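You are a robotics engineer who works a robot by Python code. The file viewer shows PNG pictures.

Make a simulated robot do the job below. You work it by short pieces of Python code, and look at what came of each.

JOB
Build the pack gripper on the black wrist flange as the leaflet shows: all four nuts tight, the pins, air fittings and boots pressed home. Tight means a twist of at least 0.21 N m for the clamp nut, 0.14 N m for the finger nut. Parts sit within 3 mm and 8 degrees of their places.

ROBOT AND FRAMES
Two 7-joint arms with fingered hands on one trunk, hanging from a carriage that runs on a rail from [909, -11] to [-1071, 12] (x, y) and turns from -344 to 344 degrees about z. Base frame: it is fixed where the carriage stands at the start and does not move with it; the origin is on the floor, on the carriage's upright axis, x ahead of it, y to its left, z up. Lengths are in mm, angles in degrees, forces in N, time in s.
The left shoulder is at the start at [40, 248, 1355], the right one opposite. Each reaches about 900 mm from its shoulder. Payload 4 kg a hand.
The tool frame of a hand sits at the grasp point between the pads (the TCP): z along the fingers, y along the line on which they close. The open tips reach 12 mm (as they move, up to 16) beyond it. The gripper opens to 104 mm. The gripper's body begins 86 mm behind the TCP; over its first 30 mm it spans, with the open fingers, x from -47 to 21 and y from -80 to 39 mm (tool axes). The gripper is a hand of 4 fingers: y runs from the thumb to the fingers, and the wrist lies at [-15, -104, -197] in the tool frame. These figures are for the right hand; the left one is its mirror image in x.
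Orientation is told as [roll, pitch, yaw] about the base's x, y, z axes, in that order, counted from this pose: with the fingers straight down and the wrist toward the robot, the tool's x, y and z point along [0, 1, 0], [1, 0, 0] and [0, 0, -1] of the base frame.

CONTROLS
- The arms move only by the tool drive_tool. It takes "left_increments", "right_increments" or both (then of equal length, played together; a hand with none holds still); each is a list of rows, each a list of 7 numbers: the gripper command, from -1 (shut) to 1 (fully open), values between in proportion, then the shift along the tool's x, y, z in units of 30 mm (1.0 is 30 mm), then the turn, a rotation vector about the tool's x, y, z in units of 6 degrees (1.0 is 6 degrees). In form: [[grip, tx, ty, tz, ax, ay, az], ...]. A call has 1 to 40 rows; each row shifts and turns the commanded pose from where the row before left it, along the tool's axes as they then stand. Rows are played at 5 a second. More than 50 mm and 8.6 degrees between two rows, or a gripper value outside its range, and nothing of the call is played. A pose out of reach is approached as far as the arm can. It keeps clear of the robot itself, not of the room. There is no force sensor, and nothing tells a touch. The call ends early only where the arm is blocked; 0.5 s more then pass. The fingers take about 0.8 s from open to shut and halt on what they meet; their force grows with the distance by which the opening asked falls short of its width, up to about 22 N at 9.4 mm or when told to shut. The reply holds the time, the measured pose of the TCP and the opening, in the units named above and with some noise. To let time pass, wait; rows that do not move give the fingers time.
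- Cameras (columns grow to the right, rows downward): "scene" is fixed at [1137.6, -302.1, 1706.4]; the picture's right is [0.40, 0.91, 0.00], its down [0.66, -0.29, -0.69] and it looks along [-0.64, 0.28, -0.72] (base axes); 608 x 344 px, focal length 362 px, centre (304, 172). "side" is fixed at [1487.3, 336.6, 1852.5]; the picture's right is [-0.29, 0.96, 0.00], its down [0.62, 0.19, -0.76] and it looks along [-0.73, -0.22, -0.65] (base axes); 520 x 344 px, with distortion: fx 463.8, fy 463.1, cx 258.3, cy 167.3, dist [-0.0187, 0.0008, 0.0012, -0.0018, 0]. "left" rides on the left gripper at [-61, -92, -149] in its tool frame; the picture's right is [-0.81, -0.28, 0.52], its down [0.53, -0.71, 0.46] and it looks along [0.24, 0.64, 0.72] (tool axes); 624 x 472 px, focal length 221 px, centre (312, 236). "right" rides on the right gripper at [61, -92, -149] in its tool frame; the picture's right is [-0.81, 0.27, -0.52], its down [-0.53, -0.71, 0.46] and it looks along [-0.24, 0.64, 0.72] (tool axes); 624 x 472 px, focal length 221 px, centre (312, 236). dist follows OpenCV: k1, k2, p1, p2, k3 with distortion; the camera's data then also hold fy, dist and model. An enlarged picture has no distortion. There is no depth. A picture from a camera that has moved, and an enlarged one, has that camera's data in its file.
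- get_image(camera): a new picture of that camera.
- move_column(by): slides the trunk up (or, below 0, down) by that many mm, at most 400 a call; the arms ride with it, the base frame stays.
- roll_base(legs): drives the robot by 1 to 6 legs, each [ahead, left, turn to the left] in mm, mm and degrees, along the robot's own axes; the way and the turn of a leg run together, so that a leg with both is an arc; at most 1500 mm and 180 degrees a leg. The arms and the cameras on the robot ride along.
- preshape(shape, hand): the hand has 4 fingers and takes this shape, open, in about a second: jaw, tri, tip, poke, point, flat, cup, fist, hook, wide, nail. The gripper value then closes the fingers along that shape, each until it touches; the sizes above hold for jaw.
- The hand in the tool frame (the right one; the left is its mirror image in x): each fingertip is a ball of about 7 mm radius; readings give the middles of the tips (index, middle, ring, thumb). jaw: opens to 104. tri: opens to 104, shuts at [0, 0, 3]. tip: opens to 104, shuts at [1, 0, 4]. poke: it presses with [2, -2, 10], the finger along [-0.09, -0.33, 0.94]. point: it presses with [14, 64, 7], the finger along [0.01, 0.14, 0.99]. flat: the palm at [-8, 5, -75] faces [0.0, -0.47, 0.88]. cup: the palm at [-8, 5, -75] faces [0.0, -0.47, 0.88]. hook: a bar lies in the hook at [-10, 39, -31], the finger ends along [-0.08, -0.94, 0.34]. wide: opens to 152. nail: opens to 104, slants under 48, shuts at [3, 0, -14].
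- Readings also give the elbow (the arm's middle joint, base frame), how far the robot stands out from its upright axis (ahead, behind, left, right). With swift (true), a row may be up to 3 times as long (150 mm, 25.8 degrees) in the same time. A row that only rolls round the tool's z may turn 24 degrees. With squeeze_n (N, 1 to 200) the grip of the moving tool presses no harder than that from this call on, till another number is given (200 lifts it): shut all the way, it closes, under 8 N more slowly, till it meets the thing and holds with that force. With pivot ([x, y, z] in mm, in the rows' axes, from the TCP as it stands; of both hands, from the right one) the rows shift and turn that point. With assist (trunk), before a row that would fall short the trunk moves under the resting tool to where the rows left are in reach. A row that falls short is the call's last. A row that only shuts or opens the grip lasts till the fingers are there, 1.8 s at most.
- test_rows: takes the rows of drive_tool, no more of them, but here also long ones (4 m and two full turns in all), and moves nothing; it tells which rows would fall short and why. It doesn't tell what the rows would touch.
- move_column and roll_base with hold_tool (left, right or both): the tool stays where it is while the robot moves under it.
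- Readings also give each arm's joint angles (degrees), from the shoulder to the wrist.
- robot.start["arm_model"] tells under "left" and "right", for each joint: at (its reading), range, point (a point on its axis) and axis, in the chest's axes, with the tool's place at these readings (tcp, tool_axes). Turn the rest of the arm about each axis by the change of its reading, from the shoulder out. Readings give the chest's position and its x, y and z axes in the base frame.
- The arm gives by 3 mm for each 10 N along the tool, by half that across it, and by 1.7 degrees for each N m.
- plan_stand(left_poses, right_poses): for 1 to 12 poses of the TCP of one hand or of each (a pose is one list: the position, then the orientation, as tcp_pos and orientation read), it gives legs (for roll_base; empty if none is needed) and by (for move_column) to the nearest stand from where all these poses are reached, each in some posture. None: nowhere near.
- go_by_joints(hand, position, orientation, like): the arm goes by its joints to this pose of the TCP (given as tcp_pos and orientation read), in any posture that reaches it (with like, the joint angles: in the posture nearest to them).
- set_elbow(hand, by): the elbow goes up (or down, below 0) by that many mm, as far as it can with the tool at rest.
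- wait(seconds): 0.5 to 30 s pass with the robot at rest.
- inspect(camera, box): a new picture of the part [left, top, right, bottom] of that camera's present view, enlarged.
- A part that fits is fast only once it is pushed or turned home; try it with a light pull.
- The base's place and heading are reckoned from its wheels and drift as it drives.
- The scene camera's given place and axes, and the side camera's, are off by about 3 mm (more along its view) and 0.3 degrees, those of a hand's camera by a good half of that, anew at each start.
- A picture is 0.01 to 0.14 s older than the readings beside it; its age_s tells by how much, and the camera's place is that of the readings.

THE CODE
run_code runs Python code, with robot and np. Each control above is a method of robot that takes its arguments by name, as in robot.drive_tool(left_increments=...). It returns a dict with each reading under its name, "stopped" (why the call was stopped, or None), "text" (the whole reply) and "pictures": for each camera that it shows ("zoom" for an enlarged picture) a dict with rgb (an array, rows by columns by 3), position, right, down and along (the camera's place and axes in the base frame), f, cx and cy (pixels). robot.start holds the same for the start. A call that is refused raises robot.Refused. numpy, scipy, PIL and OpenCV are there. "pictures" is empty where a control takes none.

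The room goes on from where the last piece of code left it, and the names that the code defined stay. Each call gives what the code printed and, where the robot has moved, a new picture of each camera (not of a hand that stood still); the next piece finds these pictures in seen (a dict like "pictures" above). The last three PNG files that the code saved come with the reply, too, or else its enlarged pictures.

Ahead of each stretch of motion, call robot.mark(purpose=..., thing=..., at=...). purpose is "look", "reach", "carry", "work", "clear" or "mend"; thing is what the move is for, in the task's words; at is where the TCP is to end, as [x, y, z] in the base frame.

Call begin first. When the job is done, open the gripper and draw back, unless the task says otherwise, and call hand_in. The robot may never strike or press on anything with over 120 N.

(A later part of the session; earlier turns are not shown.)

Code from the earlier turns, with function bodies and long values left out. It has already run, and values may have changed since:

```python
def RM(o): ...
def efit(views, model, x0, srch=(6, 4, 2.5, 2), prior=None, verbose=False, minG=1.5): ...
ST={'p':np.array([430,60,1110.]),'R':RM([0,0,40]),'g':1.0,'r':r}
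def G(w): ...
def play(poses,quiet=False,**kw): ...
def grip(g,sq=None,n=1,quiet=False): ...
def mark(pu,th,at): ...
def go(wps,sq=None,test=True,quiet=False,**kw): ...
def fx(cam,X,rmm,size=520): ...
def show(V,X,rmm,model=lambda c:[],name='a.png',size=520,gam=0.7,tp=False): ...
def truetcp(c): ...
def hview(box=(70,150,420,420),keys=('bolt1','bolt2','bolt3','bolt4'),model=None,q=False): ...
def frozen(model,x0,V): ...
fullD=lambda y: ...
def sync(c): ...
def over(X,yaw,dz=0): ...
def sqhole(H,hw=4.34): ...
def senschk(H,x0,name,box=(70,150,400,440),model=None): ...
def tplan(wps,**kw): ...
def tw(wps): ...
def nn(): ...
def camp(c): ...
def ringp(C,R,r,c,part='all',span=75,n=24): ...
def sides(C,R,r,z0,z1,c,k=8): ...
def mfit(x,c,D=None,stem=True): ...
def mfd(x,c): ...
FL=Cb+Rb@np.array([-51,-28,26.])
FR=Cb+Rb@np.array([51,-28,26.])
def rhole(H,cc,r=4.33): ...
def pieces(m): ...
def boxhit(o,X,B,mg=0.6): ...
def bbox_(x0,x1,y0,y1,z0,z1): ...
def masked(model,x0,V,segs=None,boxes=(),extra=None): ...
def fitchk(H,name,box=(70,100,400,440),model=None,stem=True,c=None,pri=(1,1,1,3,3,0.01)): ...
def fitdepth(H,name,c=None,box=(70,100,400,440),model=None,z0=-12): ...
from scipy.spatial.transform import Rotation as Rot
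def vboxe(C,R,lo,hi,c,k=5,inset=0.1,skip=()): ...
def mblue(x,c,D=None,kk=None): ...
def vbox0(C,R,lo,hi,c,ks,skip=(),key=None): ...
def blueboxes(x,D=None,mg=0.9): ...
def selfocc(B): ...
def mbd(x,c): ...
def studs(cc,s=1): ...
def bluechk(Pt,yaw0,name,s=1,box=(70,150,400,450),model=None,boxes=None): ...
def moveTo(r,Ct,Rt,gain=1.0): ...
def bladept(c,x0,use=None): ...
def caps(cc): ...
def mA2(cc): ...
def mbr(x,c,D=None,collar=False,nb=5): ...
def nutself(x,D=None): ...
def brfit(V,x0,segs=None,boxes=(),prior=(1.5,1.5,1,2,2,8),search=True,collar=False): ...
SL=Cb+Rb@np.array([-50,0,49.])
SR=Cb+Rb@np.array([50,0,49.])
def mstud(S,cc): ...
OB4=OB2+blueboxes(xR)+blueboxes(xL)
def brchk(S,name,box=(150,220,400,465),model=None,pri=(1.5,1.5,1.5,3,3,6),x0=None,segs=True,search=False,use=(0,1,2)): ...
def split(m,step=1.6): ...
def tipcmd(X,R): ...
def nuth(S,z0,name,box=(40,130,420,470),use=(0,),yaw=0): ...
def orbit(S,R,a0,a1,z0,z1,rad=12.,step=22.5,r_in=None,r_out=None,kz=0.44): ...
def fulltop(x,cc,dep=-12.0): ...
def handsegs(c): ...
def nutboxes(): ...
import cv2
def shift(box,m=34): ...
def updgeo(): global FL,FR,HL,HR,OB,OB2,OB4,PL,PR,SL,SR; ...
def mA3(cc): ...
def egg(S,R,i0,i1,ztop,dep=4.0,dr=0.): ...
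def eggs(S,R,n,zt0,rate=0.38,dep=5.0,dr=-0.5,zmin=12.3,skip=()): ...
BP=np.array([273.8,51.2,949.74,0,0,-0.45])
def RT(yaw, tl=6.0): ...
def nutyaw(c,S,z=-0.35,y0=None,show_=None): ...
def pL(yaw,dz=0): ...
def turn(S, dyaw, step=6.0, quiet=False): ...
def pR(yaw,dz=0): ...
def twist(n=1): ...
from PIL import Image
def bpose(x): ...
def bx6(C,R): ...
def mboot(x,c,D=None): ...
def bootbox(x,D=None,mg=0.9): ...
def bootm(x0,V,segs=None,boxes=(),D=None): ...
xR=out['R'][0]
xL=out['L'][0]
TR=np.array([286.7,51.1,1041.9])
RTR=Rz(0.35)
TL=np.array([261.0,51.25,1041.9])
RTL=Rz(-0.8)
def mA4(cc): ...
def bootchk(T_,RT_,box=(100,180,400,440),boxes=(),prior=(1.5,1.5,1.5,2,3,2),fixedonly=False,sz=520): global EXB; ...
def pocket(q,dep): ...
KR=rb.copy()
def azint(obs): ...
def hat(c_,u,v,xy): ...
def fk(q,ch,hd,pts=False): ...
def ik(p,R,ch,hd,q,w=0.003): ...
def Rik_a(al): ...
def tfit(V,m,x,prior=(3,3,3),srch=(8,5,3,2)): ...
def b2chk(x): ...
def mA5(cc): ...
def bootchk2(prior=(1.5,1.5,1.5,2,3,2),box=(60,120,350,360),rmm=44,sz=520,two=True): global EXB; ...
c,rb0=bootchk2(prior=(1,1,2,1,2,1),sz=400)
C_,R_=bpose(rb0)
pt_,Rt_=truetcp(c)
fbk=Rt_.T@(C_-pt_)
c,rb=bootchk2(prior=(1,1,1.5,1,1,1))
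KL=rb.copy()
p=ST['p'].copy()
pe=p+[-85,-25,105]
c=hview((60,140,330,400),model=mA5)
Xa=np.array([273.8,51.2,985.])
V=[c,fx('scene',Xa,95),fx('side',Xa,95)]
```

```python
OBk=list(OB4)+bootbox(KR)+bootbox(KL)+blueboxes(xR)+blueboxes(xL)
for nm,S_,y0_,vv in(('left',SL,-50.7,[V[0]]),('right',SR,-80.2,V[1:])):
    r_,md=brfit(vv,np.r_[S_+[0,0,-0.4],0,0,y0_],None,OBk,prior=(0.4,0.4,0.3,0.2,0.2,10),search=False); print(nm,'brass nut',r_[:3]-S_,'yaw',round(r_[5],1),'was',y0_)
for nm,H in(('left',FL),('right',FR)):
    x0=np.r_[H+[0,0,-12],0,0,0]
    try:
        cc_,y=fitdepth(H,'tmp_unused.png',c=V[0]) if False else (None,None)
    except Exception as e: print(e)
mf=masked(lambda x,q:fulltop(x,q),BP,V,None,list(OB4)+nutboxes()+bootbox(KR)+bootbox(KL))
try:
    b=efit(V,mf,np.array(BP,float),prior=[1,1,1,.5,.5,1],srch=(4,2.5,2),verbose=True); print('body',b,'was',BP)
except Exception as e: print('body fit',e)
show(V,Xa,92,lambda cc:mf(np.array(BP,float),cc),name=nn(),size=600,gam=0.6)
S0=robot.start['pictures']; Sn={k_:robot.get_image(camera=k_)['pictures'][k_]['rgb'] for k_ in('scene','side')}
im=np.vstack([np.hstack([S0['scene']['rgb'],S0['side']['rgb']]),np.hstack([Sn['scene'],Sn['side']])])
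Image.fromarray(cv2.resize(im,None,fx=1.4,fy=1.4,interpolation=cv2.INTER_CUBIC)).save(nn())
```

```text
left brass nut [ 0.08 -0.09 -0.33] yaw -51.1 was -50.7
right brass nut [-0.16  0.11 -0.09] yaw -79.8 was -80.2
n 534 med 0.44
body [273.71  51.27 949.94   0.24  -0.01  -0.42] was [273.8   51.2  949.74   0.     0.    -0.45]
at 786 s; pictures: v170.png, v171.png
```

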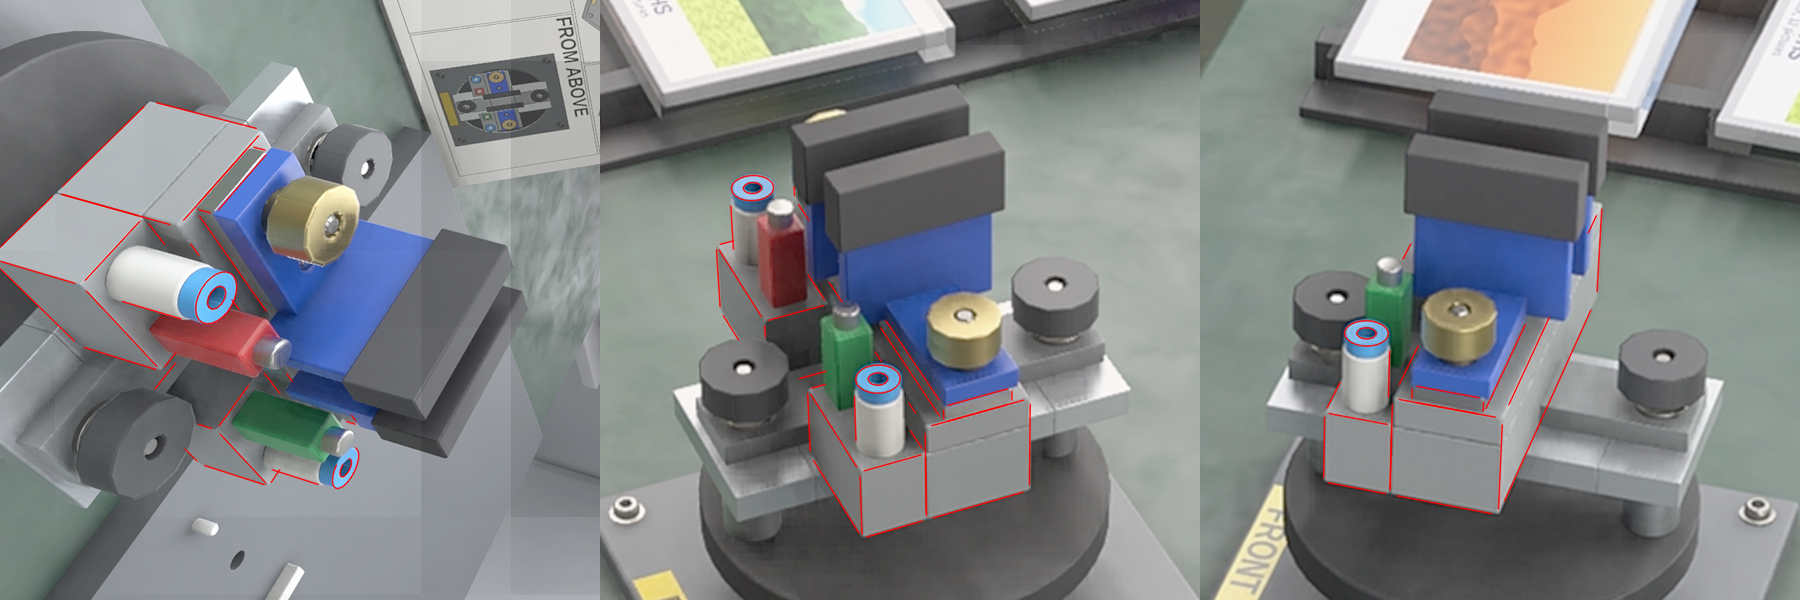

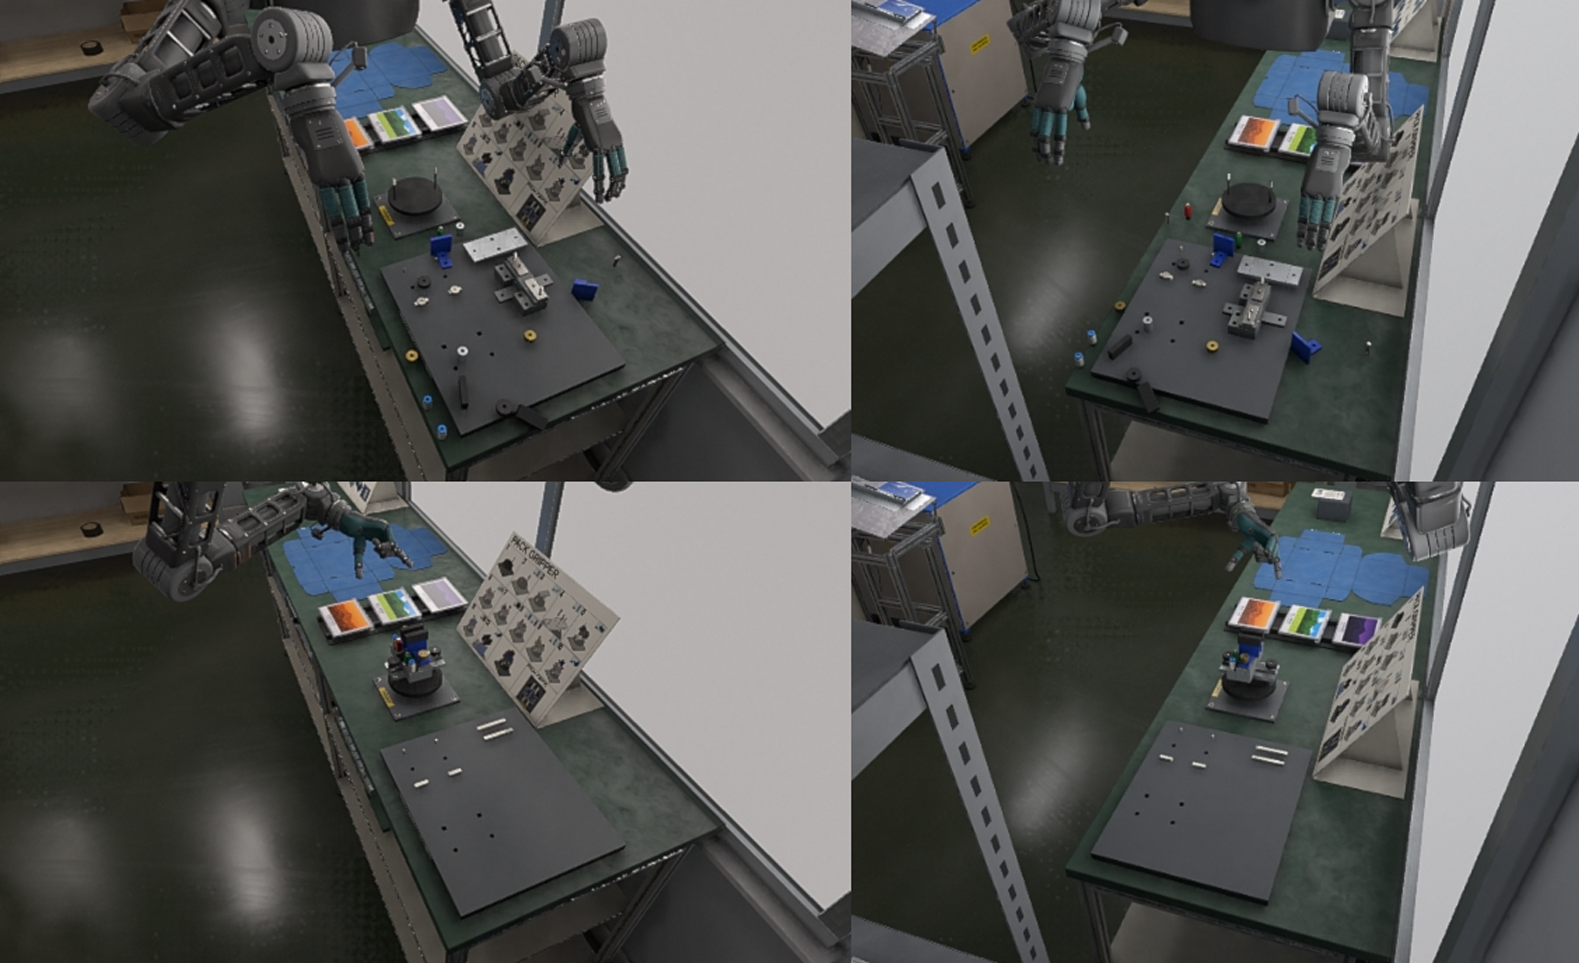

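Request:
hand_in()

```text
Handed in.
```

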